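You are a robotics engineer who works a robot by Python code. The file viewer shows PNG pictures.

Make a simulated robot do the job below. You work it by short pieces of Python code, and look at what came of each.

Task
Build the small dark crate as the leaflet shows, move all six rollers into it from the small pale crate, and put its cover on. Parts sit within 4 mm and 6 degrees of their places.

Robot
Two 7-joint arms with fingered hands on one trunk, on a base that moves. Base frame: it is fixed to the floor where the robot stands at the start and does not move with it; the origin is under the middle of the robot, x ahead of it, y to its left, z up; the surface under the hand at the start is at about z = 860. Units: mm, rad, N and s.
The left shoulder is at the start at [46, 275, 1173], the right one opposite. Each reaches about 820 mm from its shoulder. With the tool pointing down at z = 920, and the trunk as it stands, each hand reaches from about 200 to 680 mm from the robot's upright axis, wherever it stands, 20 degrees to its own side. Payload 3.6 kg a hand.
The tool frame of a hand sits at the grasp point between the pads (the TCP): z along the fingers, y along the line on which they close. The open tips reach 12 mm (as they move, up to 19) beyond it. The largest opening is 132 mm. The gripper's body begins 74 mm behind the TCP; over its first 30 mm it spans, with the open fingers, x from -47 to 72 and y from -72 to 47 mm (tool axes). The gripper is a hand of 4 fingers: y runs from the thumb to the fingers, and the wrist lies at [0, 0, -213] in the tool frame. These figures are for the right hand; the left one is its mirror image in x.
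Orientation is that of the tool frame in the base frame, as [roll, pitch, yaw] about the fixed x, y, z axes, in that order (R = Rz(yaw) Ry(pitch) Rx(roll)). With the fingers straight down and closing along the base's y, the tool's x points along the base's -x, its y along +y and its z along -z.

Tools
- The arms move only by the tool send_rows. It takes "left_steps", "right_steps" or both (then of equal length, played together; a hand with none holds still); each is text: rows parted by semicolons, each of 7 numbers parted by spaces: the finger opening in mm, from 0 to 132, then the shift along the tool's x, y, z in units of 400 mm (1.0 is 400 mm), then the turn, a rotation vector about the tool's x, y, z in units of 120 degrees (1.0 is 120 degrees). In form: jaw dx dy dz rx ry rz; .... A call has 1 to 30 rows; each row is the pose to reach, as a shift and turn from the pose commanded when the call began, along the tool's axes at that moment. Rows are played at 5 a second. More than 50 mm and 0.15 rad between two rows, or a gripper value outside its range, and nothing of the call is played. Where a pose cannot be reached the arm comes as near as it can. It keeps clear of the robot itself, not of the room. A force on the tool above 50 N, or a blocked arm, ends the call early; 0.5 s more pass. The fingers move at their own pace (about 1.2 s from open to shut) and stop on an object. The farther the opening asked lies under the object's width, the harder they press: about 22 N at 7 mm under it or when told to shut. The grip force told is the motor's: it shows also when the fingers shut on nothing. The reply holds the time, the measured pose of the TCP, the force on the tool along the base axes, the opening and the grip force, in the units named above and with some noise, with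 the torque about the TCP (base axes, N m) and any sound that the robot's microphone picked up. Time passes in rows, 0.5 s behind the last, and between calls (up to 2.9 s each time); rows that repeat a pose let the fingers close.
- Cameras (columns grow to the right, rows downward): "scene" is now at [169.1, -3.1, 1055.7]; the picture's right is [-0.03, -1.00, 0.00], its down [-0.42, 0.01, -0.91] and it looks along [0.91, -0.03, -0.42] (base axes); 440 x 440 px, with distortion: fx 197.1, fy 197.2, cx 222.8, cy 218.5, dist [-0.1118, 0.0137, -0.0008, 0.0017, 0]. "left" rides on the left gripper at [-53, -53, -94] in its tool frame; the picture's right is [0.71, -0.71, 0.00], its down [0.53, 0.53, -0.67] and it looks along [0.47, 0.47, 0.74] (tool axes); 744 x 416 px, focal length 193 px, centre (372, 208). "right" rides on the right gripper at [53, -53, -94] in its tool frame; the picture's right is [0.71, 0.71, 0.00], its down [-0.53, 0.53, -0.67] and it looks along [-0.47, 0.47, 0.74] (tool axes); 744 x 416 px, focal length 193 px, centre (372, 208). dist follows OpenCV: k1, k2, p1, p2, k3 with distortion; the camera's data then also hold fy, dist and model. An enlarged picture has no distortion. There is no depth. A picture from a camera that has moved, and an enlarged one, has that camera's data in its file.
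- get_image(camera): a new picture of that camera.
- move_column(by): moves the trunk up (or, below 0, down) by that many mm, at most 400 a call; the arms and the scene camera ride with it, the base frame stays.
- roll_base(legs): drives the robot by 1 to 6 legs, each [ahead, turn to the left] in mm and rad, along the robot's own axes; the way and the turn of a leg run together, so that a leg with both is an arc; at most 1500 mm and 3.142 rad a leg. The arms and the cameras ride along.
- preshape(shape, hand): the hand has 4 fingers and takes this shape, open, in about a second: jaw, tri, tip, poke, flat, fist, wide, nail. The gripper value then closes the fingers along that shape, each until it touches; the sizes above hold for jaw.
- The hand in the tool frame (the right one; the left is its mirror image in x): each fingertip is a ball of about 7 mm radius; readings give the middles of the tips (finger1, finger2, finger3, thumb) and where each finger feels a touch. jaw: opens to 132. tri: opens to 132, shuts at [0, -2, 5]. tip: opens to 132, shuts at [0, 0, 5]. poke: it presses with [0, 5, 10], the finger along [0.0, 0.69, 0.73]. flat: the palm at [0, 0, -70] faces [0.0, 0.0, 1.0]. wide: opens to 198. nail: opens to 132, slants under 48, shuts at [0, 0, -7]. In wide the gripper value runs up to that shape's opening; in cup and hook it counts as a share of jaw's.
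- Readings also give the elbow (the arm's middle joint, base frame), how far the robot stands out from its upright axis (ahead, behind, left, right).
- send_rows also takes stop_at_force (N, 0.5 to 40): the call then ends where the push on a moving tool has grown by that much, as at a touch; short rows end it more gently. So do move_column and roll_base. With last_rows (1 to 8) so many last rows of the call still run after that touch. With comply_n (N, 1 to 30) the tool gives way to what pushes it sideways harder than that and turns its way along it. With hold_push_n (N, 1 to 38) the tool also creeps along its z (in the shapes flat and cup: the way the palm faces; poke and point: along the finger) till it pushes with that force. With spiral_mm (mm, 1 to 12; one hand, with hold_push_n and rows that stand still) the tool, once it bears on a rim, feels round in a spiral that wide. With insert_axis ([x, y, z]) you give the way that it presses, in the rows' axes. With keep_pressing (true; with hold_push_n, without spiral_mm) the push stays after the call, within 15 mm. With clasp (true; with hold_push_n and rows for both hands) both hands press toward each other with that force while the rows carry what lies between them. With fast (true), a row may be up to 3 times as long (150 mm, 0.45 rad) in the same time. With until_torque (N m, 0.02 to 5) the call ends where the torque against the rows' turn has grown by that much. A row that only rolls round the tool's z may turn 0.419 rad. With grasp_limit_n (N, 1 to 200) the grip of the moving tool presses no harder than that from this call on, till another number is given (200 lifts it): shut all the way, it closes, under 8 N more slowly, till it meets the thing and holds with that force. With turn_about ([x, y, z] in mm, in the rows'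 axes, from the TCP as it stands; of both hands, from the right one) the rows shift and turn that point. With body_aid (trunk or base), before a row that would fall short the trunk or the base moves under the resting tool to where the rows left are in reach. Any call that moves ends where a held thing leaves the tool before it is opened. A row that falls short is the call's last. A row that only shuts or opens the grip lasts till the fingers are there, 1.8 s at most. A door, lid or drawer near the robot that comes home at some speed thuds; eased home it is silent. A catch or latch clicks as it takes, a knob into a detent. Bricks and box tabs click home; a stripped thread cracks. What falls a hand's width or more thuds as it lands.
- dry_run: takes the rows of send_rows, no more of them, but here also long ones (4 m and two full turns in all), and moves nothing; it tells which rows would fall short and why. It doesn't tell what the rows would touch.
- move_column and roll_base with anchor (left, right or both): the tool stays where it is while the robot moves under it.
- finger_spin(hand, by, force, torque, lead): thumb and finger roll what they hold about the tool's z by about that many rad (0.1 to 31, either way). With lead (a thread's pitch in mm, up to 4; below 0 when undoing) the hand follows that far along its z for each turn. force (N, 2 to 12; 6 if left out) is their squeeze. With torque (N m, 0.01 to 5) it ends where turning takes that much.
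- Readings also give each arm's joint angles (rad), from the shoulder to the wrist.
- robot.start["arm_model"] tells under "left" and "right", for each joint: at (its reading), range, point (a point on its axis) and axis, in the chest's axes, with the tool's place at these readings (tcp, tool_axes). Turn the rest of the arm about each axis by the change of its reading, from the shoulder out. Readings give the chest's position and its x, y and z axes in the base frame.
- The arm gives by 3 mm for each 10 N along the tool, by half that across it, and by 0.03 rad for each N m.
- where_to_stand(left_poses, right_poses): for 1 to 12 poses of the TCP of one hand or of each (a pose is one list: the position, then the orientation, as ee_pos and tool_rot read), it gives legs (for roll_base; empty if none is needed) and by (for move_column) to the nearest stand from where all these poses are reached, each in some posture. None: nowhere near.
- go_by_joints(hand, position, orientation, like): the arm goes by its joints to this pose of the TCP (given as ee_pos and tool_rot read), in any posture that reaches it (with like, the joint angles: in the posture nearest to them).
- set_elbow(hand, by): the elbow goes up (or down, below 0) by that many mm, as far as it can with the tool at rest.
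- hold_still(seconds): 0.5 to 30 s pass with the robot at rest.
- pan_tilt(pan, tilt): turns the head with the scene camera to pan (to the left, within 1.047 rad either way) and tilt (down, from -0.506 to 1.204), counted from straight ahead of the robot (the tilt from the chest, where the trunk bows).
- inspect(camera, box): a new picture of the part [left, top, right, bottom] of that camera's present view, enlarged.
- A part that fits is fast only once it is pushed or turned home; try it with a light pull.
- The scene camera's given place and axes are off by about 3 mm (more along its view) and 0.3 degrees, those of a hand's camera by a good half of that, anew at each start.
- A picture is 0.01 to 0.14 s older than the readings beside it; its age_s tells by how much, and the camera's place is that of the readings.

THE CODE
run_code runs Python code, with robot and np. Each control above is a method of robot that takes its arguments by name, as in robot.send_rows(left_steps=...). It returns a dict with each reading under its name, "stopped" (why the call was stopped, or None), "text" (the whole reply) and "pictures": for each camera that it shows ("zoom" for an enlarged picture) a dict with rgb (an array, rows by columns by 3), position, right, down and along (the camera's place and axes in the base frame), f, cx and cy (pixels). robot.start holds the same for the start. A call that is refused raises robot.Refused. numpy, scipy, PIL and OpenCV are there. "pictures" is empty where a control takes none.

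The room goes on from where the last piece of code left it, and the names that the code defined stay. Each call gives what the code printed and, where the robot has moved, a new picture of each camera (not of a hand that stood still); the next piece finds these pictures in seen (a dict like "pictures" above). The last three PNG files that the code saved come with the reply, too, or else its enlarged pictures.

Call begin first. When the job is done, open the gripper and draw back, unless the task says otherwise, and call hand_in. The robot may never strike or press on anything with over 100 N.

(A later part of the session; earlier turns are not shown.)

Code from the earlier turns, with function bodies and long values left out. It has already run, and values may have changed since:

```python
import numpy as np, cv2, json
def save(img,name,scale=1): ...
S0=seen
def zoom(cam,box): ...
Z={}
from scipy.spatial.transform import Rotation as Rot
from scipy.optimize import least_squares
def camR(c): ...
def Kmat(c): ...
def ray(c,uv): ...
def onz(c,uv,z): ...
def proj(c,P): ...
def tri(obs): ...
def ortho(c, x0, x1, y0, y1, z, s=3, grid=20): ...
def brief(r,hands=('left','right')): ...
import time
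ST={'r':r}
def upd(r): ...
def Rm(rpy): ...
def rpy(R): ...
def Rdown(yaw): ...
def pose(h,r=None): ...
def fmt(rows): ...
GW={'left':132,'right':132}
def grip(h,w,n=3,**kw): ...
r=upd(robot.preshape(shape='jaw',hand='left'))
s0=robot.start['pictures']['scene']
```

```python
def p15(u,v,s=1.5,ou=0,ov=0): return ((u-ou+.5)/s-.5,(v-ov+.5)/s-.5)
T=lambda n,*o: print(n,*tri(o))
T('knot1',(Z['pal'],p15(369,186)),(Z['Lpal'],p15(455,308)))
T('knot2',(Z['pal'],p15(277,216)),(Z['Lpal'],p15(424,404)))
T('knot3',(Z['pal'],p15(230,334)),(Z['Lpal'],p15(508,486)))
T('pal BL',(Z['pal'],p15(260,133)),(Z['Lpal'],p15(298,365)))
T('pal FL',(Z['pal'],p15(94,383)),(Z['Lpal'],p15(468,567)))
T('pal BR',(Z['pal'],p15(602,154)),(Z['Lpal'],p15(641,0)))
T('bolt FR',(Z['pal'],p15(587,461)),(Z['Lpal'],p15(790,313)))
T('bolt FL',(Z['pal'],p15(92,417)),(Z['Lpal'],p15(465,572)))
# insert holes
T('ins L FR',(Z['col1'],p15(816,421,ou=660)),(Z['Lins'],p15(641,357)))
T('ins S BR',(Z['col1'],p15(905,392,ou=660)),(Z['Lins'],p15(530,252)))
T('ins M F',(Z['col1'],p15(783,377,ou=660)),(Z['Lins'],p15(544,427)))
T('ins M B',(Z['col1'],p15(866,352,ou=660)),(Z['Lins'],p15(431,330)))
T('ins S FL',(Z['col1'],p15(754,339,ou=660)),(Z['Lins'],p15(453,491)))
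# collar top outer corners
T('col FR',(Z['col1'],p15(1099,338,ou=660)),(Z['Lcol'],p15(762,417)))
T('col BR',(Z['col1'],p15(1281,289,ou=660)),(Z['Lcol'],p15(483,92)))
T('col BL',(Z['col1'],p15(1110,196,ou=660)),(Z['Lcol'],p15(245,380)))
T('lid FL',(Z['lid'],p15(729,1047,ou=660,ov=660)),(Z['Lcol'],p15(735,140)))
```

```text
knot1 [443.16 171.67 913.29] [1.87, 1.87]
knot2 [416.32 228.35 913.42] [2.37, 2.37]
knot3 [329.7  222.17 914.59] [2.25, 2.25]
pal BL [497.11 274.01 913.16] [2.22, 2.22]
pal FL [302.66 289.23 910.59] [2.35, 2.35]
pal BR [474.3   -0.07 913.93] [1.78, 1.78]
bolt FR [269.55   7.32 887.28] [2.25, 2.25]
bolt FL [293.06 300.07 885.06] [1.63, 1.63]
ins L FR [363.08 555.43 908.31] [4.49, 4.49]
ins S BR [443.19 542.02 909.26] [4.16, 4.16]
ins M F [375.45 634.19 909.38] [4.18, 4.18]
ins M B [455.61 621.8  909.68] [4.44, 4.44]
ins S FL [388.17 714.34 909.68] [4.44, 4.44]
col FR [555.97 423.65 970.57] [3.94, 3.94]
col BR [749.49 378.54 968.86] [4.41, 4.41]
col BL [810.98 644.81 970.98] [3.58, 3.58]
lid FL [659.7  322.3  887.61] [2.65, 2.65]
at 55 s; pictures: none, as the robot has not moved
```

```python
from scipy.spatial.transform import Slerp
def mkrows(h,wps,w=None,step=40,astep=0.12,n=None,start=None,hold=0):
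    p0,R0=start or pose(h)
    w=GW[h] if w is None else w
    rows=[];pp,RR=p0,R0
    for k,(p,R) in enumerate(wps):
        p=np.array(p,float); R=RR if R is None else R
        rv=Rot.from_matrix(RR.T@R).as_rotvec()
        m=n[k] if n else max(1,int(np.ceil(max(np.linalg.norm(p-pp)/step,np.linalg.norm(rv)/astep))))
        for i in range(1,m+1):
            t=i/m; pi=pp+(p-pp)*t; Ri=RR@Rot.from_rotvec(rv*t).as_matrix()
            rows.append([w,*(R0.T@(pi-p0)/400),*(Rot.from_matrix(R0.T@Ri).as_rotvec()/np.radians(120))])
        pp,RR=p,R
    rows+= [rows[-1]]*hold
    return rows
def move(h,p=None,R=None,w=None,step=40,astep=0.12,hold=0,via=(),quiet=False,**kw):
    p0,R0=pose(h)
    p=p0 if p is None else p
    if w is not None: GW[h]=w
    rows=mkrows(h,list(via)+[(p,R)],step=step,astep=astep,hold=hold)
    assert len(rows)<=30,len(rows)
    r=upd(robot.send_rows(**{h+'_steps':fmt(rows)},**kw))
    if not quiet: brief(r,(h,))
    return r
def dry(h,p,R=None,via=()):
    rows=mkrows(h,list(via)+[(p,R)],step=45,astep=0.14)
    if len(rows)>30: rows=mkrows(h,list(via)+[(p,R)],step=100,astep=0.3)
    r=robot.dry_run(**{h+'_steps':fmt(rows)}); print(r['text']); return r
upd(robot.pan_tilt(pan=0.3,tilt=0.85))
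dry('left',[400,200,1150],Rdown(0))
for yaw in (-1.57,-0.8,0.8,1.57):
    dry('left',[400,200,1150],Rdown(yaw))
```

```text
every row is in reach
left fingertips at the last pose, as now bent (base frame): [[474.0, 199.0, 1146.0], [401.0, 272.0, 1146.0], [328.0, 200.0, 1146.0], [401.0, 127.0, 1146.0]]
every row is in reach
left fingertips at the last pose, as now bent (base frame): [[401.0, 127.0, 1146.0], [473.0, 199.0, 1146.0], [401.0, 273.0, 1146.0], [328.0, 200.0, 1146.0]]
every row is in reach
left fingertips at the last pose, as now bent (base frame): [[452.0, 147.0, 1146.0], [453.0, 250.0, 1146.0], [350.0, 252.0, 1146.0], [349.0, 149.0, 1146.0]]
every row is in reach
left fingertips at the last pose, as now bent (base frame): [[452.0, 252.0, 1146.0], [350.0, 250.0, 1146.0], [350.0, 147.0, 1146.0], [453.0, 149.0, 1146.0]]
every row is in reach
left fingertips at the last pose, as now bent (base frame): [[401.0, 273.0, 1146.0], [329.0, 200.0, 1146.0], [401.0, 127.0, 1146.0], [474.0, 199.0, 1146.0]]
at 56 s; pictures: scene
```

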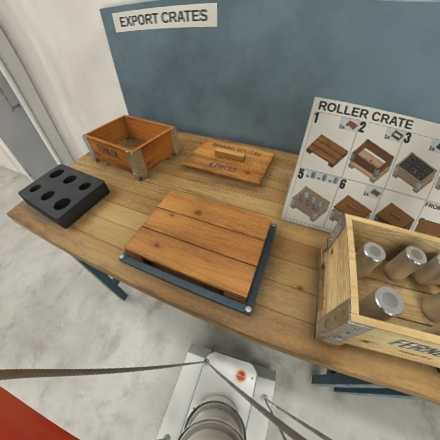

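```python
T('leaf TL',(s0,(228,95)),(S0['scene'],(236,117)))
T('leaf TR',(s0,(401,105)),(S0['scene'],(399,128)))
T('leaf BL',(s0,(227,229)),(S0['scene'],(232,233)))
CAL={'left':[],'right':[]}
def snap(h,boxes=([186,0,558,208],)):
    upd(robot.hold_still(seconds=0.5))
    r=robot.get_image(camera=h); out=[r['pictures'][h]]
    for b in boxes: out.append(zoom(h,b))
    for c in out: c['hand']=h
    return out
views=[([400,200,1130],0),([350,200,1090],-0.8),([350,150,1130],-1.57),([440,180,1080],0.8),([440,240,1130],1.57),([400,170,1050],0)]
for p,yaw in views:
    r=move('left',p,Rdown(yaw),quiet=True)
    if r['stopped']: brief(r);break
    CAL['left'].append(snap('left'))
brief(ST['r'])
save(np.vstack([np.hstack([CAL['left'][i][1]['rgb'] for i in (j,j+1)]) for j in (0,2,4)]),'a.png')
```

```text
leaf TL [ 667.12  -31.29 1129.74] [0.08, 0.08]
leaf TR [ 644.28 -450.22 1131.36] [0.38, 0.38]
leaf BL [530.97 -24.58 864.41] [0.44, 0.44]
t=74.5 stop=None
 left: pos [401.4, 170.0, 1049.0] rot [3.139, -0.003, -3.134] F [0.3, 0.3, -0.7] T [0.0, 0.01, -0.01] w 131.7 g 0.1
 right: pos [339.5, -104.0, 1367.6] rot [-3.141, -0.003, 3.14] F [0.4, 0.0, 0.4] T [0.0, 0.01, -0.01] w 132.0 g 0.1
at 75 s; pictures: scene, left, a.png
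```

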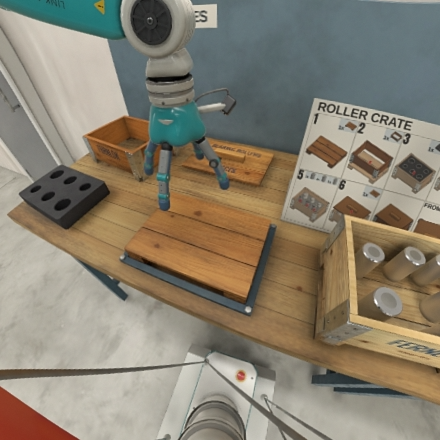

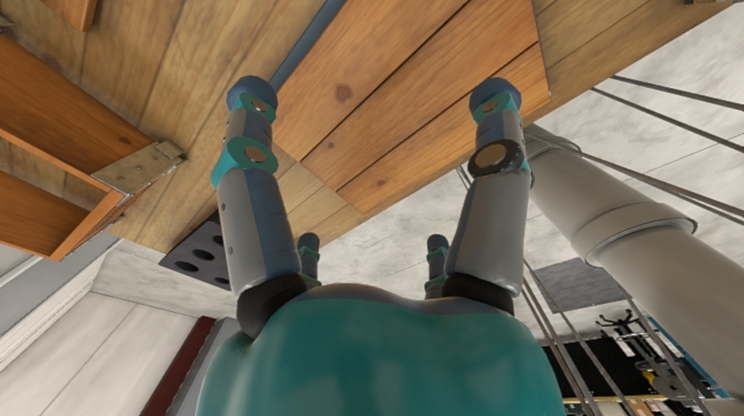

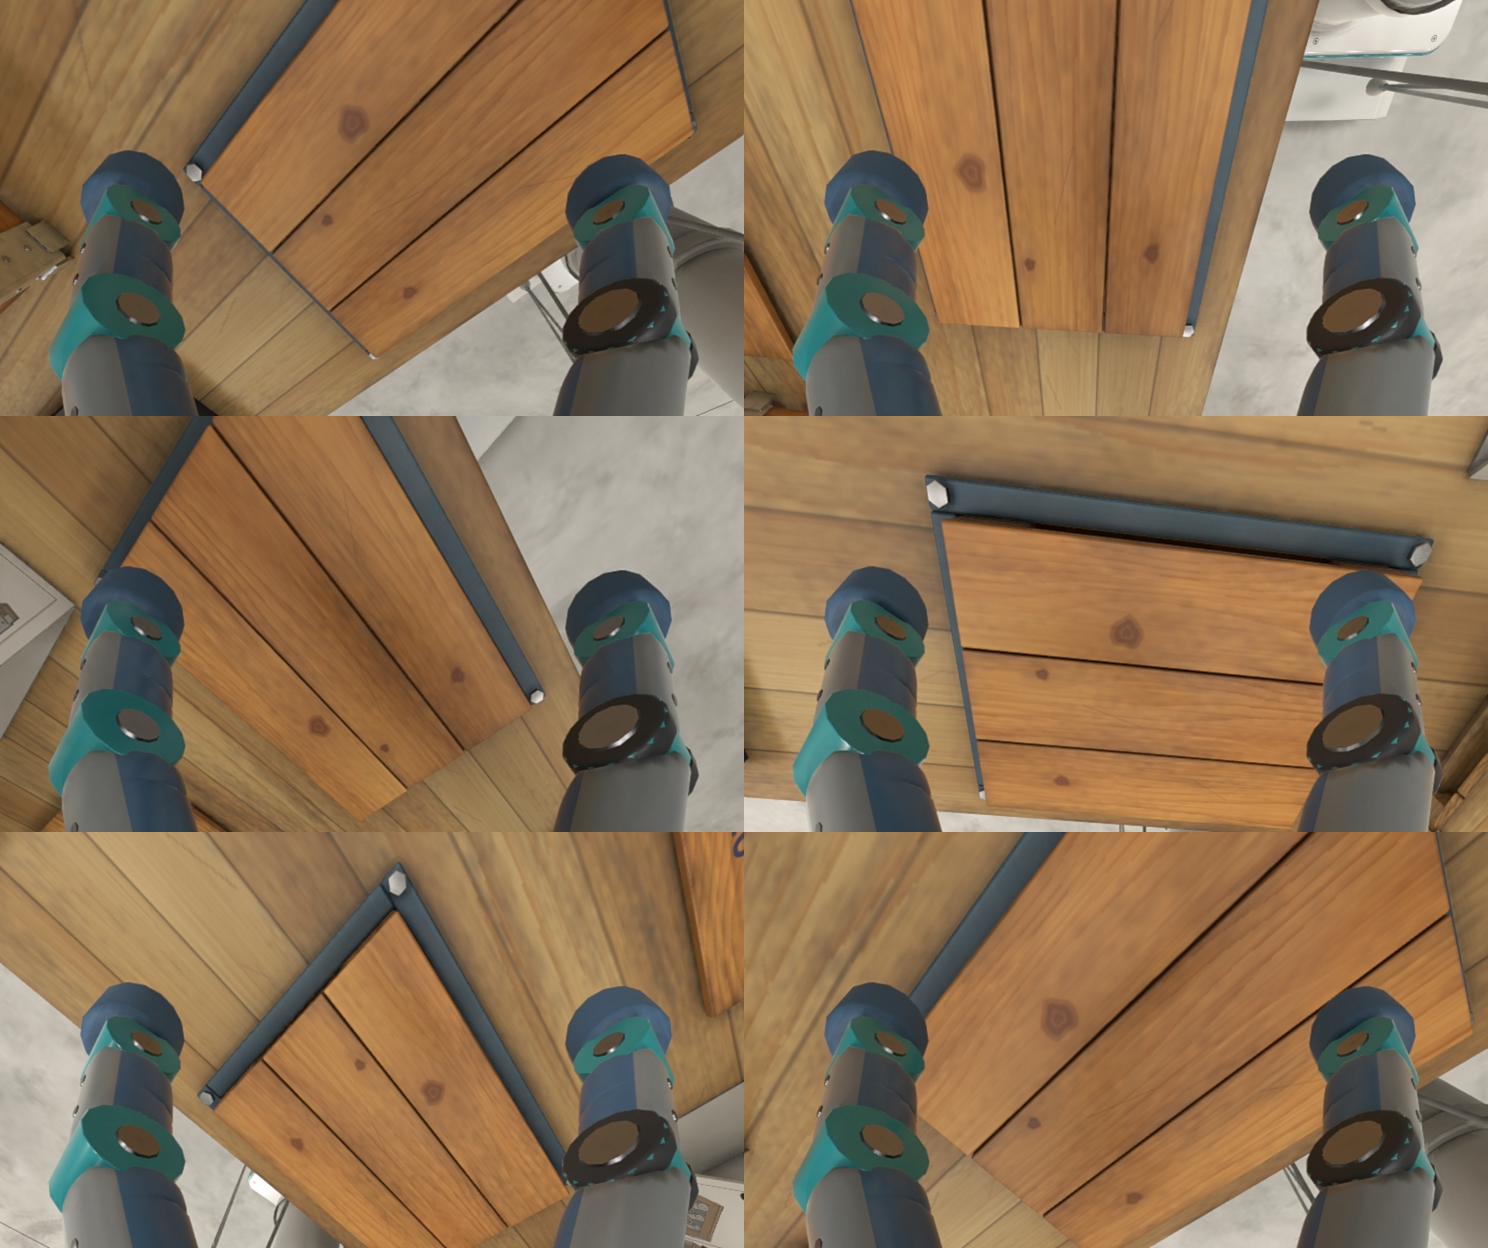

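```python
r=move('left',[400,420,1250],Rdown(0),via=[([400,200,1200],None)])
views=[([400,120,1130],0),([350,150,1090],0.8),([350,130,1130],1.57),([440,150,1080],-0.8),([440,100,1130],-1.57),([400,150,1060],0)]
dry('right',views[0][0],Rdown(0))
for p,yaw in views:
    r=move('right',p,Rdown(yaw),quiet=True)
    brief(r,('right',))
    if r['stopped']: break
    CAL['right'].append(snap('right'))
save(np.vstack([np.hstack([CAL['right'][i][1]['rgb'] for i in (j,j+1)]) for j in (0,2,4)]),'a.png')
```

```text
t=77.0 stop=None
 left: pos [399.8, 418.5, 1252.3] rot [-3.141, -0.002, 3.14] F [-0.1, 0.2, 0.4] T [0.01, 0.01, 0.0] w 131.7 g 0.1
 left joints allow a turn about the tool's z of: [1.92, -3.84]
every row is in reach
right fingertips at the last pose, as now bent (base frame): [[328.0, 121.0, 1126.0], [400.0, 193.0, 1126.0], [472.0, 121.0, 1126.0], [400.0, 48.0, 1126.0]]
t=80.0 stop=None
 right: pos [400.7, 118.9, 1133.2] rot [3.141, 0.004, 3.14] F [-0.3, 1.0, 1.1] T [-0.01, -0.02, -0.02] w 132.0 g 0.0
 right joints allow a turn about the tool's z of: [3.142, -2.793]
t=81.8 stop=None
 right: pos [369.3, 137.9, 1106.9] rot [-3.141, -0.002, -2.659] F [-0.6, -0.3, -0.5] T [0.02, -0.01, 0.01] w 132.0 g 0.1
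 right hand out of reach, approached as far as the arm can: row 5 (row 5: the arm would meet the robot's body; short by 9.0 mm and 0.087 rad) | right joints allow a turn about the tool's z of: [3.491, 0.0]
t=84.7 stop=None
 right: pos [349.9, 131.8, 1128.7] rot [-3.141, 0.004, -1.568] F [0.4, -0.3, -0.2] T [0.01, 0.0, 0.03] w 132.0 g 0.2
 right joints allow a turn about the tool's z of: [4.538, -1.396]
t=87.1 stop=None
 right: pos [380.5, 137.3, 1112.2] rot [3.141, 0.004, -2.362] F [0.7, -0.8, 0.3] T [0.01, -0.01, -0.03] w 132.0 g 0.1
 right hand out of reach, approached as far as the arm can: row 8 (row 8: the arm would meet the robot's body; short by 7.0 mm and 0.157 rad) | right joints allow a turn about the tool's z of: [3.84, -0.175]
t=92.1 stop=None
 right: pos [439.1, 100.6, 1129.4] rot [-3.139, 0.002, 1.566] F [0.7, -0.2, 0.3] T [-0.03, 0.02, 0.01] w 132.0 g 0.1
 right joints allow a turn about the tool's z of: [1.745, -4.189]
t=94.3 stop=None
 right: pos [422.9, 123.4, 1098.6] rot [-3.14, 0.002, 2.266] F [0.4, -0.9, -0.9] T [0.03, -0.04, 0.0] w 132.0 g 0.0
 right hand out of reach, approached as far as the arm can: row 7 (row 7: the arm would meet the robot's body; short by 5.0 mm and 0.087 rad) | right joints allow a turn about the tool's z of: [2.269, -0.524]
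at 95 s; pictures: scene, right, left, a.png
```

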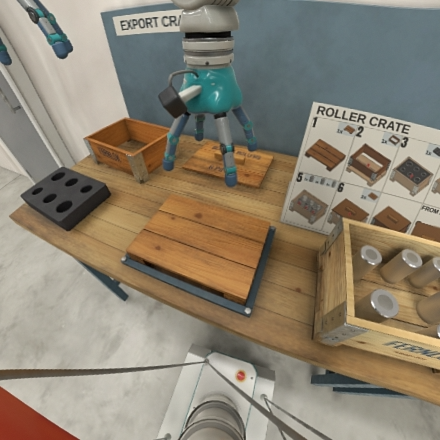

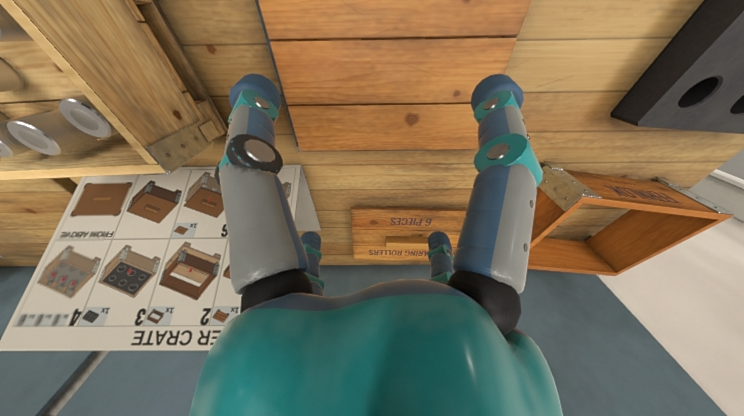

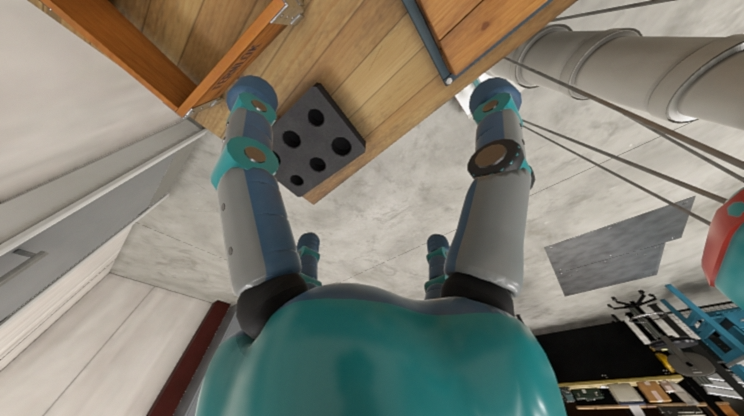

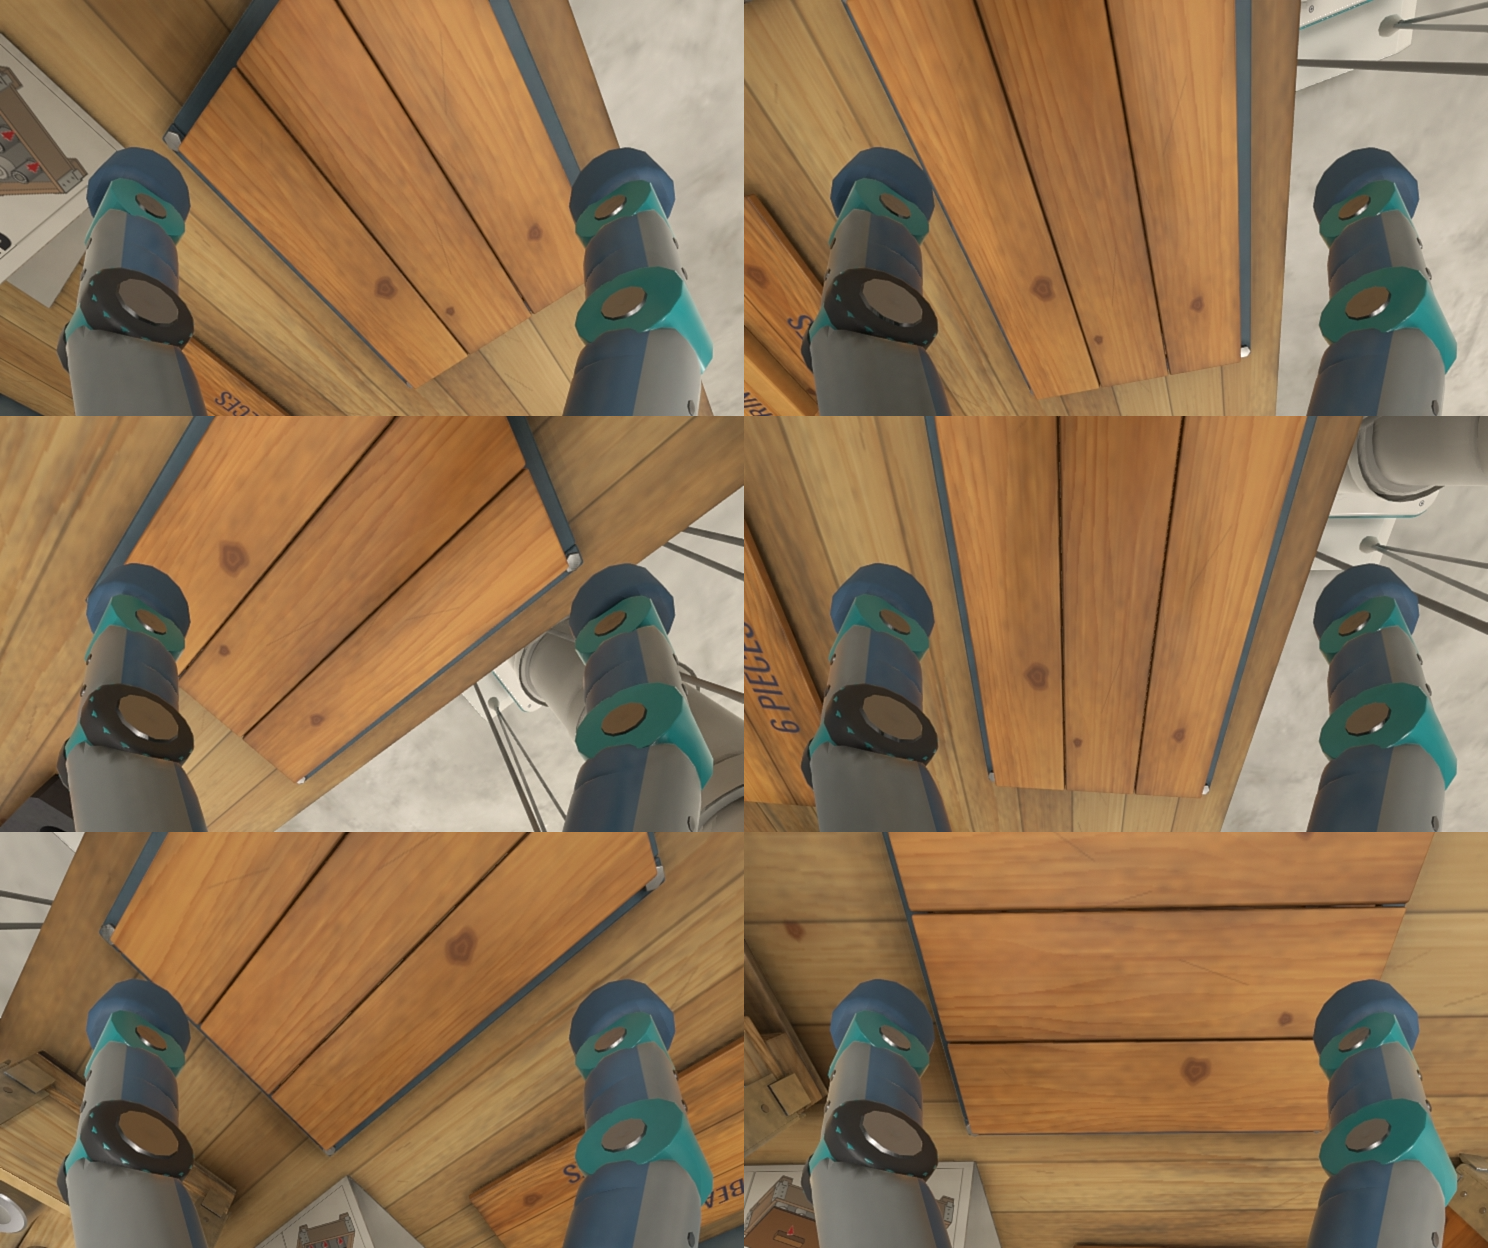

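```python
offs=[(0,0),(744,0),(0,416),(744,416),(0,832),(744,832)]
ML=[dict(K1=(353,123),K2=(327,219),K3=(409,292),G1L=(273,252),G2L=(331,310),BL=(202,182),G2R=(668,29)),
dict(K1=(972,172),K2=(1029,264),K3=(1152,253),G1L=(1020,326),G2L=(1104,331)),
dict(K1=(318,725),K2=(384,748),K3=(457,675),G1L=(406,791),G2L=(464,750),G2R=(210,424),G1R=(150,519)),
dict(K1=(1127,632),K2=(1042,674),K3=(1061,780),BL=(942,519),G1L=(963,648),G2L=(977,741)),
dict(K1=(432,1091),K2=(360,1065),K3=(296,1143),BL=(396,910),G1L=(324,990),G2L=(263,1058)),
dict(K1=(1058,1018),K2=(1033,1123),K3=(1133,1197),G1L=(973,1154),G2R=(1449,914))]
MR=[dict(K1=(385,287),K2=(450,311),K3=(535,232),G1R=(235,69),BR=(181,150),G2L=(532,313),G1L=(468,355)),
dict(K1=(1043,288),K2=(1098,339),K3=(1197,303),G1L=(1099,386),G2L=(1168,375)),
dict(K1=(233,557),K2=(224,650),K3=(317,719),G2L=(245,737),G2R=(525,467)),
dict(K1=(1037,676),K2=(1077,742),K3=(1179,735),G1L=(1065,789),G2L=(1136,793)),
dict(K1=(461,946),G2R=(202,1022),G1R=(272,1094),BR=(329,1150)),
dict(K1=(1196,1070),K2=(1285,1019),G2R=(913,913),G1R=(948,1042),G2L=(1405,906))]
OBS=[]
for h,M in (('left',ML),('right',MR)):
    for i,m in enumerate(M):
        for k,(u,v) in m.items(): OBS.append((h,CAL[h][i][1],k,(u-offs[i][0],v-offs[i][1])))
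for k,uv in dict(K1=(369,186),K2=(277,216),K3=(230,334),BL=(260,133),BR=(602,154),G1L=(220,198),G2L=(164,280),G1R=(595,224),G2R=(585,313)).items(): OBS.append(('scene',Z['pal'],k,p15(*uv)))
for k,uv in dict(K1=(455,308),K2=(424,404),K3=(508,486),BL=(298,365),G1L=(363,441),G2L=(421,509),G1R=(694,123),G2R=(742,230)).items(): OBS.append(('left',Z['Lpal'],k,p15(*uv)))
def corr(c,d):
    R=camR(c); c2=dict(c); c2['position']=np.array(c['position'])+R.T@d[:3]
    R2=Rot.from_rotvec(d[3:]).as_matrix()@R
    c2['right'],c2['down'],c2['along']=R2; return c2
names=sorted({o[2] for o in OBS}); cams=['left','right','scene']
P0=np.array([tri([(o[1],o[3]) for o in OBS if o[2]==n])[0] for n in names])
sig={'left':(1.8,0.003),'right':(1.8,0.003),'scene':(3,0.005)}
def res(x):
    D={c:x[6*i:6*i+6]*np.r_[1,1,1,.001,.001,.001] for i,c in enumerate(cams)};P=x[18:].reshape(-1,3)
    out=[]
    for h,c,k,uv in OBS: out+=list((proj(corr(c,D[h]),P[names.index(k)])[0]-uv)/0.9)
    for c in cams: out+=list(D[c][:3]/sig[c][0])+list(D[c][3:]/sig[c][1])
    return np.array(out)
x0=np.r_[np.zeros(18),P0.ravel()]
print('rms0',np.sqrt(np.mean(res(x0)**2)))
sol=least_squares(res,x0,loss='soft_l1')
print('rms',np.sqrt(np.mean(res(sol.x)**2)))
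print(sol.x[:18].reshape(3,6))
cov=np.linalg.inv(sol.jac.T@sol.jac);print(np.sqrt(np.diag(cov))[:21])
for n,p in zip(names,sol.x[18:].reshape(-1,3)): print(n,p)
rr=res(sol.x)[:2*len(OBS)].reshape(-1,2)
print(np.c_[rr].round(1).tolist())
```

```text
rms0 3.4169592744922386
rms 1.351594864263353
[[-0.43  0.24  0.85  3.58 -8.13 22.91]
 [ 0.31  3.67 -0.51  1.22 -1.29 15.88]
 [ 0.65  2.41  1.43  2.22  2.57  6.46]]
[0.49 1.04 1.15 1.07 1.8  2.01 1.03 1.37 1.16 2.81 2.6  2.72 1.95 2.31 1.88 4.75 4.04 3.97 0.45 0.51 2.27]
BL [495.89 279.71 903.88]
BR [480.53   2.47 900.39]
G1L [430.93 282.16 905.98]
G1R [413.77   6.35 901.75]
G2L [363.9  286.   906.67]
G2R [346.02  11.34 901.89]
K1 [443.69 176.2  904.77]
K2 [415.88 232.19 906.81]
K3 [328.23 224.59 905.43]
[[-1.9, -2.7], [-1.2, -0.9], [-0.9, -0.8], [-3.0, -2.4], [-1.9, -0.5], [-3.1, -3.2], [-0.6, -1.6], [0.9, -0.4], [0.9, -0.6], [0.8, -0.1], [0.5, -0.7], [-0.4, -0.2], [0.6, 2.7], [-0.1, 2.1], [0.2, 2.5], [0.6, -0.5], [0.5, 3.4], [3.9, 0.9], [1.8, 2.3], [-0.6, 0.6], [-0.1, 0.5], [-0.1, 1.0], [-0.6, 0.6], [0.1, -0.6], [0.8, -0.7], [0.4, -0.2], [-0.6, -1.1], [0.5, -1.0], [-0.1, 0.1], [-0.2, 3.1], [-0.5, 2.3], [0.6, -0.7], [0.6, -0.1], [0.6, 1.1], [-3.0, 1.0], [0.1, 0.1], [0.1, 0.6], [0.2, -0.2], [-0.6, -0.1], [0.7, -2.1], [-1.0, 0.5], [0.8, 0.4], [0.3, -1.0], [0.2, 0.8], [0.5, 1.5], [0.4, 2.1], [1.3, 1.4], [1.8, -0.3], [2.0, 0.6], [1.8, -0.1], [0.9, -0.3], [-1.1, -0.4], [0.1, -0.1], [0.5, -0.4], [0.3, -0.1], [-0.4, -0.6], [-0.2, -1.1], [-1.7, -0.5], [0.3, 0.5], [-2.4, 1.9], [-1.0, 0.5], [-0.4, -0.6], [-1.9, 0.3], [-0.7, 0.7], [-0.1, -1.1], [-0.0, 0.4], [-0.5, -2.3], [-0.4, 0.0], [0.7, -1.1], [2.9, 0.5], [-0.0, 1.4], [-0.4, 0.5], [-1.3, -0.2], [-0.3, -0.1], [0.0, -0.3], [0.2, -0.1], [-0.1, 1.1], [0.0, 0.8], [-0.3, 0.6], [1.2, 0.0],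 [-0.1, -1.2], [-0.5, -0.2], [0.2, -1.5], [-0.2, 0.1]]
at 95 s; pictures: none, as the robot has not moved
```

```python
np.set_printoptions(precision=4,suppress=True,linewidth=160)
for h in ('left','right'):
    for f,z in CAL[h][:3]:
        print(h,f['position'],z['position'],Rot.from_matrix(camR(f)@camR(z).T).as_rotvec(),z['f'],z['cx'],z['cy'],z['age_s'],[k for k in z if k not in('rgb',)])
r=robot.get_image(camera='right');c=r['pictures']['right'];print(r.keys())
p,R=pose('right');print(R.T@(c['position']-p),camR(c)@R)
r=robot.get_image(camera='left');c=r['pictures']['left']
p,R=pose('left');print(R.T@(c['position']-p),camR(c)@R)
np.set_printoptions(precision=2,suppress=True,linewidth=160)
# free per-view poses, planar structure
viewsl=[];[viewsl.append(o[1]) for o in OBS if not any(o[1] is v for v in viewsl)]
vi=lambda c:[i for i,v in enumerate(viewsl) if v is c][0]
nv=len(viewsl)
def res2(x):
    D=x[:6*nv].reshape(-1,6)*np.r_[1,1,1,.001,.001,.001];P=np.c_[x[6*nv:-1].reshape(-1,2),np.full(len(names),x[-1])]
    out=[]
    for h,c,k,uv in OBS: out+=list((proj(corr(c,D[vi(c)]),P[names.index(k)])[0]-uv)/0.7)
    out+=list((D[:,:3]/3).ravel())+list((D[:,3:]/0.015).ravel())
    return np.array(out)
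s2=least_squares(res2,np.r_[np.zeros(6*nv),P0[:,:2].ravel(),905])
print(np.sqrt(np.mean(s2.fun[:2*len(OBS)]**2)));print(s2.x[:6*nv].reshape(-1,6));print(names,s2.x[6*nv:])
```

```text
left [ 452.1  145.1 1224. ] [ 452.1  145.1 1224. ] [0. 0. 0.] 385.9 372.0 416.0 0.095 ['position', 'right', 'down', 'along', 'f', 'cx', 'cy', 'age_s', 'hand']
left [ 350.1  126.8 1185.1] [ 350.1  126.8 1185.1] [0. 0. 0.] 385.9 372.0 416.0 0.114 ['position', 'right', 'down', 'along', 'f', 'cx', 'cy', 'age_s', 'hand']
left [ 294.8   94.7 1223.2] [ 294.8   94.7 1223.2] [0. 0. 0.] 385.9 372.0 416.0 0.117 ['position', 'right', 'down', 'along', 'f', 'cx', 'cy', 'age_s', 'hand']
right [ 348.3   67.1 1226.1] [ 348.3   67.1 1226.1] [0. 0. 0.] 385.9 372.0 416.0 0.115 ['position', 'right', 'down', 'along', 'f', 'cx', 'cy', 'age_s', 'hand']
right [ 347.7   66.8 1198.1] [ 347.7   66.8 1198.1] [0. 0. 0.] 385.9 372.0 416.0 0.107 ['position', 'right', 'down', 'along', 'f', 'cx', 'cy', 'age_s', 'hand']
right [ 404.2   78.6 1221.7] [ 404.2   78.6 1221.7] [0. 0. 0.] 385.9 372.0 416.0 0.093 ['position', 'right', 'down', 'along', 'f', 'cx', 'cy', 'age_s', 'hand']
dict_keys(['stopped', 'text', 'taken', 'pictures'])
[ 53.9989 -52.1394 -91.7795] [[ 0.7063  0.7079  0.0005]
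 [-0.527   0.5263 -0.6673]
 [-0.4726  0.471   0.7448]]
[-51.4943 -51.5672 -93.8212] [[ 0.7072 -0.707  -0.0004]
 [ 0.5264  0.5269 -0.6673]
 [ 0.4721  0.4717  0.7448]]
0.8573293596886149
[[ 0.69 -0.46 -1.06 -0.44  9.35  8.69]
 [-0.52 -0.06  2.24  0.29  1.22  4.64]
 [ 1.64  2.    2.6  -2.01  3.51  7.93]
 [-2.65  0.34  0.61 -3.54 -8.75 -0.16]
 [ 0.24  1.18  1.88 -6.53 -3.18  7.77]
 [ 3.7  -2.04 -0.95  6.02 13.53 11.07]
 [ 2.27  1.73 -1.06  1.13 12.67  5.44]
 [-0.89  2.09  0.06  2.5   0.57  3.24]
 [-0.17 -0.33 -0.15  9.09  4.13 -1.63]
 [ 0.32  0.47  1.81  2.26  8.13 -2.02]
 [ 0.1   4.84 -0.37  0.27 11.49  6.04]
 [-3.03  0.33 -0.95  8.56  2.18  1.6 ]
 [ 0.74  4.41  2.13  3.52 -1.71  2.4 ]
 [-1.05  1.05 -0.95  0.49  1.72  6.99]]
['BL', 'BR', 'G1L', 'G1R', 'G2L', 'G2R', 'K1', 'K2', 'K3'] [499.45 278.6  477.27  -0.11 433.82 282.74 411.22   4.95 366.05 287.73 343.99  11.02 444.67 174.78 417.73 232.44 329.03 226.07 900.88]
at 95 s; pictures: none, as the robot has not moved
```

```python
z2=zoom('right',[186,0,558,208]);z1=CAL['right'][5][1]
g=lambda im:cv2.cvtColor(np.ascontiguousarray(im),cv2.COLOR_RGB2GRAY).astype(np.float32)
print(z1['position'],z2['position'],cv2.phaseCorrelate(g(z1['rgb']),g(z2['rgb'])))
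tiles=[ortho(CAL[h][i][1],280,520,-20,310,904,s=1.4,grid=40) for h in('left','right') for i in range(6)]
save(np.vstack([np.hstack(tiles[j:j+3]) for j in (0,3,6,9)]),'a.png')
```

```text
[ 348.2  131.5 1190.5] [ 348.2  131.5 1190.5] ((-0.0014412991649805917, 0.0010242990673532404), 0.9871928703402295)
at 95 s; pictures: a.png
```

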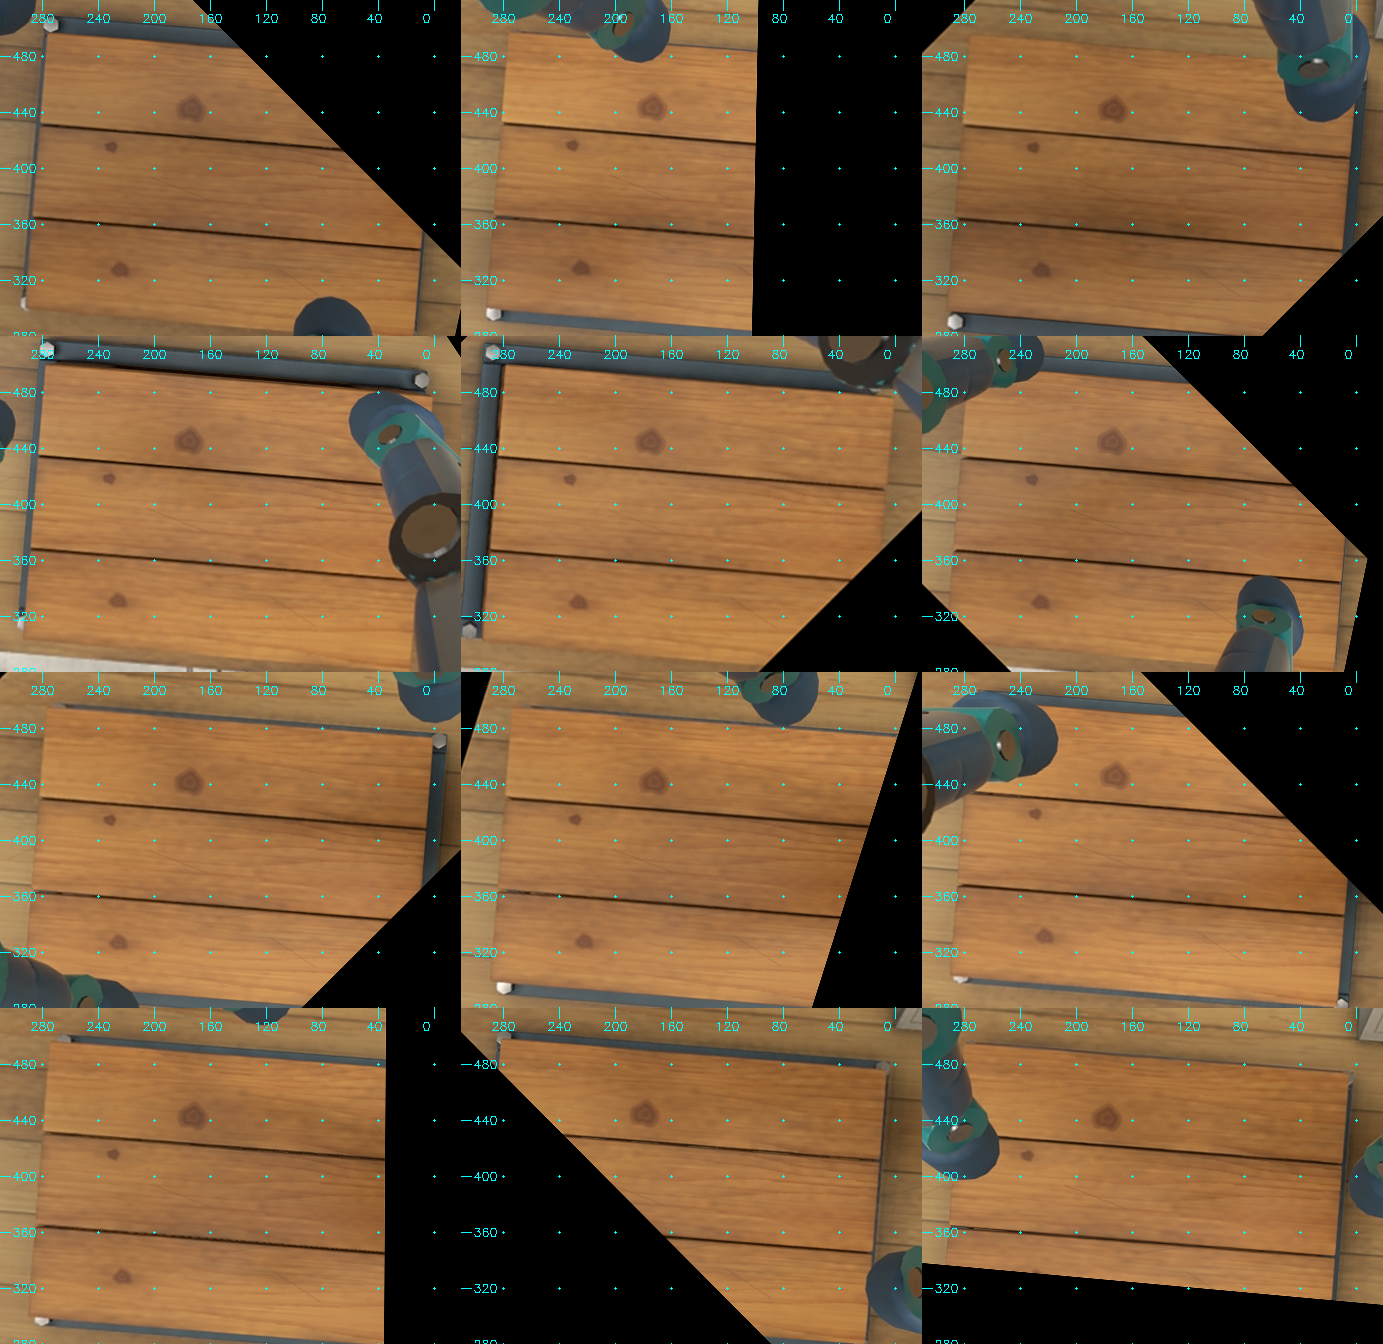

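```python
X0,X1,Y0,Y1,SS=270,520,-20,310,2
def pal_mask(shrink=4):
    c=np.array([[499,278],[477,0],[279,16],[301,294]],float);m=c.mean(0);c=m+(c-m)*(1-shrink/140)
    M=np.zeros((int((X1-X0)*SS),int((Y1-Y0)*SS)),np.uint8)
    cv2.fillPoly(M,[np.c_[(Y1-c[:,1])*SS,(X1-c[:,0])*SS].astype(np.int32)],1);return M
def prep(c,z=904):
    im=ortho(c,X0,X1,Y0,Y1,z,s=SS,grid=0);f=im.astype(np.float32)
    wood=((f[...,0]>f[...,2]*1.15)|((f.sum(2)<150)&(f[...,0]>=f[...,2])&(f.sum(2)>10))).astype(np.uint8)
    wood=cv2.morphologyEx(wood,cv2.MORPH_CLOSE,np.ones((7,7),np.uint8));wood=cv2.morphologyEx(wood,cv2.MORPH_OPEN,np.ones((61,61),np.uint8))
    m=cv2.erode(wood,np.ones((15,15),np.uint8))&pal_mask()
    gg=np.log(f.mean(2)+20);mf=m.astype(np.float32)
    lo=cv2.GaussianBlur(gg*mf,(0,0),10)/(cv2.GaussianBlur(mf,(0,0),10)+1e-3)
    return cv2.GaussianBlur((gg-lo),(0,0),1.5),m
allv=[(h,CAL[h][i][1]) for h in('left','right') for i in range(6)]+[('scene',Z['pal']),('left',Z['Lpal'])]
PR=[prep(c) for h,c in allv]
from scipy.ndimage import map_coordinates
def align(ref,mref,im,m):
    ys,xs=np.nonzero((mref&m)[::2,::2]);ys=ys*2.;xs=xs*2.
    a=ref[ys.astype(int),xs.astype(int)];u=(xs-330)/300;v=(ys-250)/300
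    def warp(p,u,v): 
        q=p[6]*u+p[7]*v
        return p[0]+p[2]*u+p[3]*v+q*u,p[1]+p[4]*u+p[5]*v+q*v
    p=np.zeros(9);p[8]=1
    for sg in (5,2.5,0.1):
        rb=cv2.GaussianBlur(ref*mref,(0,0),sg)[ys.astype(int),xs.astype(int)];ib=cv2.GaussianBlur(im*m,(0,0),sg)
        def f(p):
            du,dv=warp(p,u,v);return np.r_[(map_coordinates(ib,[ys+dv,xs+du],order=1)*p[8]-rb)/0.03,p[2:8]/3]
        p=least_squares(f,p,loss='soft_l1',diff_step=None,x_scale=1,max_nfev=25,jac='3-point').x
    return p,warp
t=time.time()
ref=6
AL=[]
for i in range(len(allv)):
    p,warp=align(*PR[ref],*PR[i]);AL.append(p);print(i,allv[i][0],p/SS)
print(time.time()-t)
```

```text
0 left [ 1.2  -0.75  0.06  0.4   0.34  0.27 -0.1   0.39  0.48]
1 left [ 0.79 -1.68 -0.58 -0.01  0.21  0.42 -0.04  0.3   0.5 ]
2 left [ 1.11  0.05  0.16 -0.33  0.53  0.11 -0.07  0.25  0.55]
3 left [-1.01 -4.08 -1.87 -0.57  0.31 -0.36 -0.11  0.51  0.42]
4 left [-0.22 -3.    0.61 -0.53  0.55  0.42 -0.15  0.23  0.49]
5 left [ 0.17 -3.01 -0.34 -0.05  0.49  0.06 -0.06  0.47  0.43]
6 right [0.  0.  0.  0.  0.  0.  0.  0.  0.5]
7 right [ 2.37 -0.62 -2.05 -0.   -0.36 -0.74  0.04  0.63  0.49]
8 right [ 2.48 -4.54 -0.42  0.68 -0.11  0.04  0.1   0.18  0.47]
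9 right [ 2.19 -1.36 -0.64  0.48 -0.23  0.15  0.16  0.28  0.51]
10 right [-3.92 -3.23 -1.12  1.23 -0.05 -0.61 -0.39  0.47  0.5 ]
11 right [-3.26 -0.48 -0.78  0.08 -0.28 -0.72 -0.15  0.23  0.49]
12 scene [  0.67  -4.09  -7.11 -17.65  -0.21  -1.63  -3.48  14.68  -0.09]
13 left [ 3.42 -1.69  0.29  0.33  0.33  0.32 -0.09  0.53  0.52]
90.85830163955688
at 95 s; pictures: none, as the robot has not moved
```

```python
gx,gy=np.meshgrid(np.arange(100,620,100.),np.arange(90,460,80.));gx=gx.ravel();gy=gy.ravel()
def o2w(x,y,z=904): return np.c_[X1-(y+.5)/SS,Y1-(x+.5)/SS,np.full(len(x),z)]
DO=[]
for i,(h,c) in enumerate(allv):
    if h=='scene': continue
    du,dv=warp(AL[i],(gx-330)/300,(gy-250)/300);ok=(PR[i][1]&PR[ref][1])[gy.astype(int),gx.astype(int)]>0
    idx=np.nonzero(ok)[0];DO.append((h,c,idx,proj(c,o2w(gx+du,gy+dv))[idx]))
G0=o2w(gx,gy)
def fit(usef=False,perview=None):
    def res(x):
        D={'left':x[:6],'right':x[6:12]};z=x[12];fs={'left':x[13],'right':x[14]}
        P=np.c_[x[15:15+2*len(gx)].reshape(-1,2),np.full(len(gx),z)];out=[]
        PV=x[15+2*len(gx):].reshape(-1,6)
        for j,(h,c,idx,uv) in enumerate(DO):
            d=D[h]+(PV[j] if perview else 0)
            c2=corr(c,d*np.r_[1,1,1,.001,.001,.001]);c2['f']=c['f']*(1+fs[h]*.001)
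            out.append(((proj(c2,P[idx])-uv)/0.3).ravel())
        out+= [x[:12]/np.r_[2,2,2,4,4,4,2,2,2,4,4,4],x[13:15]/(10 if usef else .01),(P-G0)[:,:2].ravel()/20]
        if perview: out.append((PV/np.array(perview)).ravel())
        return np.concatenate(out)
    x0=np.r_[np.zeros(12),904,0,0,G0[:,:2].ravel(),np.zeros(6*len(DO) if perview else 0)]
    s=least_squares(res,x0);print('off',s.x[:6],s.x[6:12],'z',s.x[12],'f',s.x[13:15])
    k=0
    for j,(h,c,idx,uv) in enumerate(DO):
        e=s.fun[k:k+2*len(idx)].reshape(-1,2)*.3;k+=2*len(idx);print(h,len(idx),e.mean(0),e.std(0),s.x[15+2*len(gx):].reshape(-1,6)[j] if perview else '')
    return s
s_a=fit();s_b=fit(perview=[1,1,1,4,4,4])
```

```text
off [ 0.63  5.5  -6.97  5.62 -4.16 19.14] [ -3.13   7.91  -6.14   2.87 -10.82   9.72] z 913.1227169252728 f [0. 0.]
left 21 [-1.19 -1.37] [0.23 0.49] 
left 20 [ 0.97 -0.64] [0.21 0.35] 
left 24 [0.04 1.57] [0.53 0.77] 
left 23 [0.15 0.77] [0.94 0.34] 
left 26 [-0.65 -0.99] [0.19 0.21] 
left 21 [0.4  0.33] [0.27 0.31] 
right 26 [-0.26 -0.09] [0.41 0.55] 
right 25 [0.17 0.45] [0.35 0.75] 
right 20 [ 1.17 -0.  ] [0.16 0.17] 
right 24 [-0.07 -0.26] [0.16 0.12] 
right 17 [-0.25 -0.51] [0.24 0.65] 
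right 21 [-0.65  0.43] [0.23 0.19] 
left 26 [0.22 0.18] [0.16 0.3 ] 
off [-1.01  0.14  0.37  0.83 -1.26  2.96] [-1.59  0.32  0.04  5.36 -0.09 -0.17] z 901.9693779168259 f [0. 0.]
left 21 [0.01 0.01] [0.13 0.14] [-0.79 -1.22 -0.37  1.06  2.63  0.06]
left 20 [0.   0.02] [0.16 0.13] [-0.28 -0.27 -0.07  2.83 -2.26 -1.84]
left 24 [-0.01 -0.  ] [0.13 0.09] [ 0.52  0.21  1.52  2.22 -0.7   1.82]
left 23 [ 0.02 -0.02] [0.25 0.22] [-0.74  2.62 -1.24 -6.38 -4.65 -1.16]
left 26 [-0.01  0.  ] [0.09 0.1 ] [ 1.01 -0.95  0.45 -1.25  1.22  2.92]
left 21 [0.01 0.  ] [0.06 0.05] [ 0.61 -0.45  0.2   0.51 -0.32  0.36]
right 26 [-0.02  0.  ] [0.22 0.15] [-0.26 -0.39  1.17 -1.76 -1.85  1.53]
right 25 [0.01 0.03] [0.28 0.2 ] [ 0.94  0.4  -1.41  2.84  0.39  0.39]
right 20 [0.01 0.  ] [0.07 0.06] [ 0.51  0.19  0.85  1.57 -0.93 -0.95]
right 24 [0. 0.] [0.05 0.05] [ 0.19 -0.27  0.66  0.34 -0.31 -0.64]
right 17 [-0.    0.02] [0.17 0.2 ] [-0.38 -0.21 -1.36  3.05  3.31  0.34]
right 21 [0.01 0.01] [0.18 0.11] [-1.4   0.36  0.1  -0.67 -0.7  -0.83]
left 26 [0.01 0.01] [0.1  0.13] [-0.58  0.08 -0.4   1.84  2.81  0.8 ]
at 95 s; pictures: none, as the robot has not moved
```

```python
OFF={'left':s_b.x[:6]*np.r_[1,1,1,.001,.001,.001],'right':s_b.x[6:12]*np.r_[1,1,1,.001,.001,.001]}
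# scene offset from the pallet points
PALC=np.array([388.7,147.2]);PALY=-0.0795;PALZ=902
r=move('right',[400,-120,1300],Rdown(0),via=[([420,100,1230],None)])
def Rz(a): return Rot.from_euler('z',a).as_matrix()
def P6(p,R): return [*map(float,p),*map(float,rpy(R))]
cc=np.array([683,534,945.]);cy=-0.228
pc=np.r_[PALC,985]
for yl,yr in ((2.356,0.785),(0.785,-0.785),(-0.785,0.785)):
    Lp=[P6(cc+Rz(cy)@[0,135,dz],Rdown(cy+yl)) for dz in (0,100)];Rp=[P6(cc+Rz(cy)@[0,-135,dz],Rdown(cy+yr)) for dz in (0,100)]
    print(yl,yr,robot.where_to_stand(left_poses=Lp,right_poses=Rp)['text'])
    Lq=[P6(pc+Rz(PALY)@[0,135,dz],Rdown(PALY+yl)) for dz in (0,60)];Rq=[P6(pc+Rz(PALY)@[0,-135,dz],Rdown(PALY+yr)) for dz in (0,60)]
    print('  place',robot.where_to_stand(left_poses=Lq,right_poses=Rq)['text'])
    print('  both',robot.where_to_stand(left_poses=Lp+Lq,right_poses=Rp+Rq)['text'])
upd(robot.pan_tilt(pan=0.5,tilt=1.2))
```

```text
t=97.8 stop=None
 right: pos [400.4, -120.5, 1298.6] rot [-3.142, 0.0, -3.14] F [-0.2, -1.0, 0.0] T [-0.03, 0.01, -0.02] w 132.0 g 0.2
 right joints allow a turn about the tool's z of: [3.84, -2.793]
2.356 0.785 legs: [[0.0, 1.25], [474.3, 0.0], [0.0, -1.25]]
by: -200.0
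  place legs: []
by: -100.0
  both legs: [[0.0, 1.19], [403.9, 0.0], [0.0, -1.19]]
by: -300.0
0.785 -0.785 legs: [[0.0, 1.25], [474.3, 0.0], [0.0, -1.25]]
by: -200.0
  place legs: []
by: -100.0
  both legs: [[0.0, 1.19], [403.9, 0.0], [0.0, -1.19]]
by: -300.0
-0.785 0.785 legs: [[0.0, 1.25], [474.3, 0.0], [0.0, -1.25]]
by: -200.0
  place legs: []
by: -100.0
  both legs: [[0.0, 1.19], [403.9, 0.0], [0.0, -1.19]]
by: -300.0
at 99 s; pictures: scene, right
```

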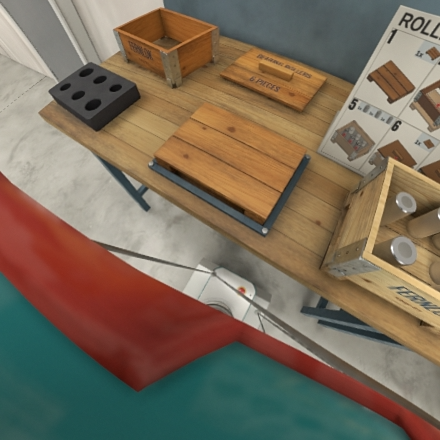

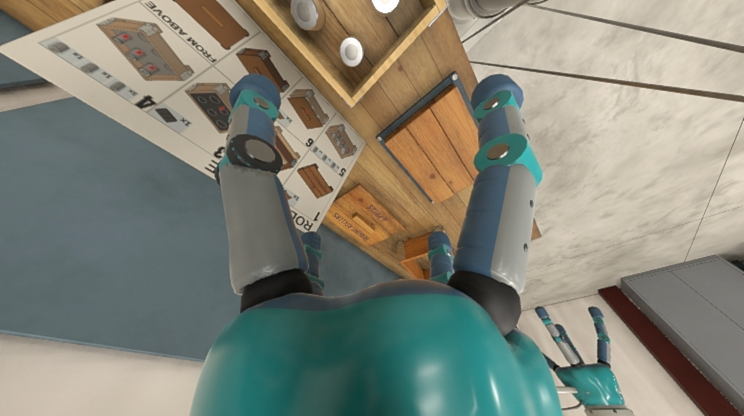

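```python
upd(robot.pan_tilt(pan=0.0,tilt=1.2))
Sd=robot.get_image(camera='scene')['pictures']['scene']
r=move('left',[400,420,1250],Rdown(1.7))
a=robot.get_image(camera='left')['pictures']['left'];La=a
save(Sd['rgb'],'a.png',2.5);save(a['rgb'],'b.png',2)
print(Sd['position'])
```

```text
t=103.7 stop=None
 left: pos [399.8, 424.4, 1249.1] rot [3.139, -0.003, -1.441] F [0.5, 0.1, 0.1] T [0.02, 0.02, -0.01] w 131.7 g 0.0
 left joints allow a turn about the tool's z of: [3.665, -2.269]
[ 131.9   -0.  1247.6]
at 104 s; pictures: scene, left, a.png, b.png
```

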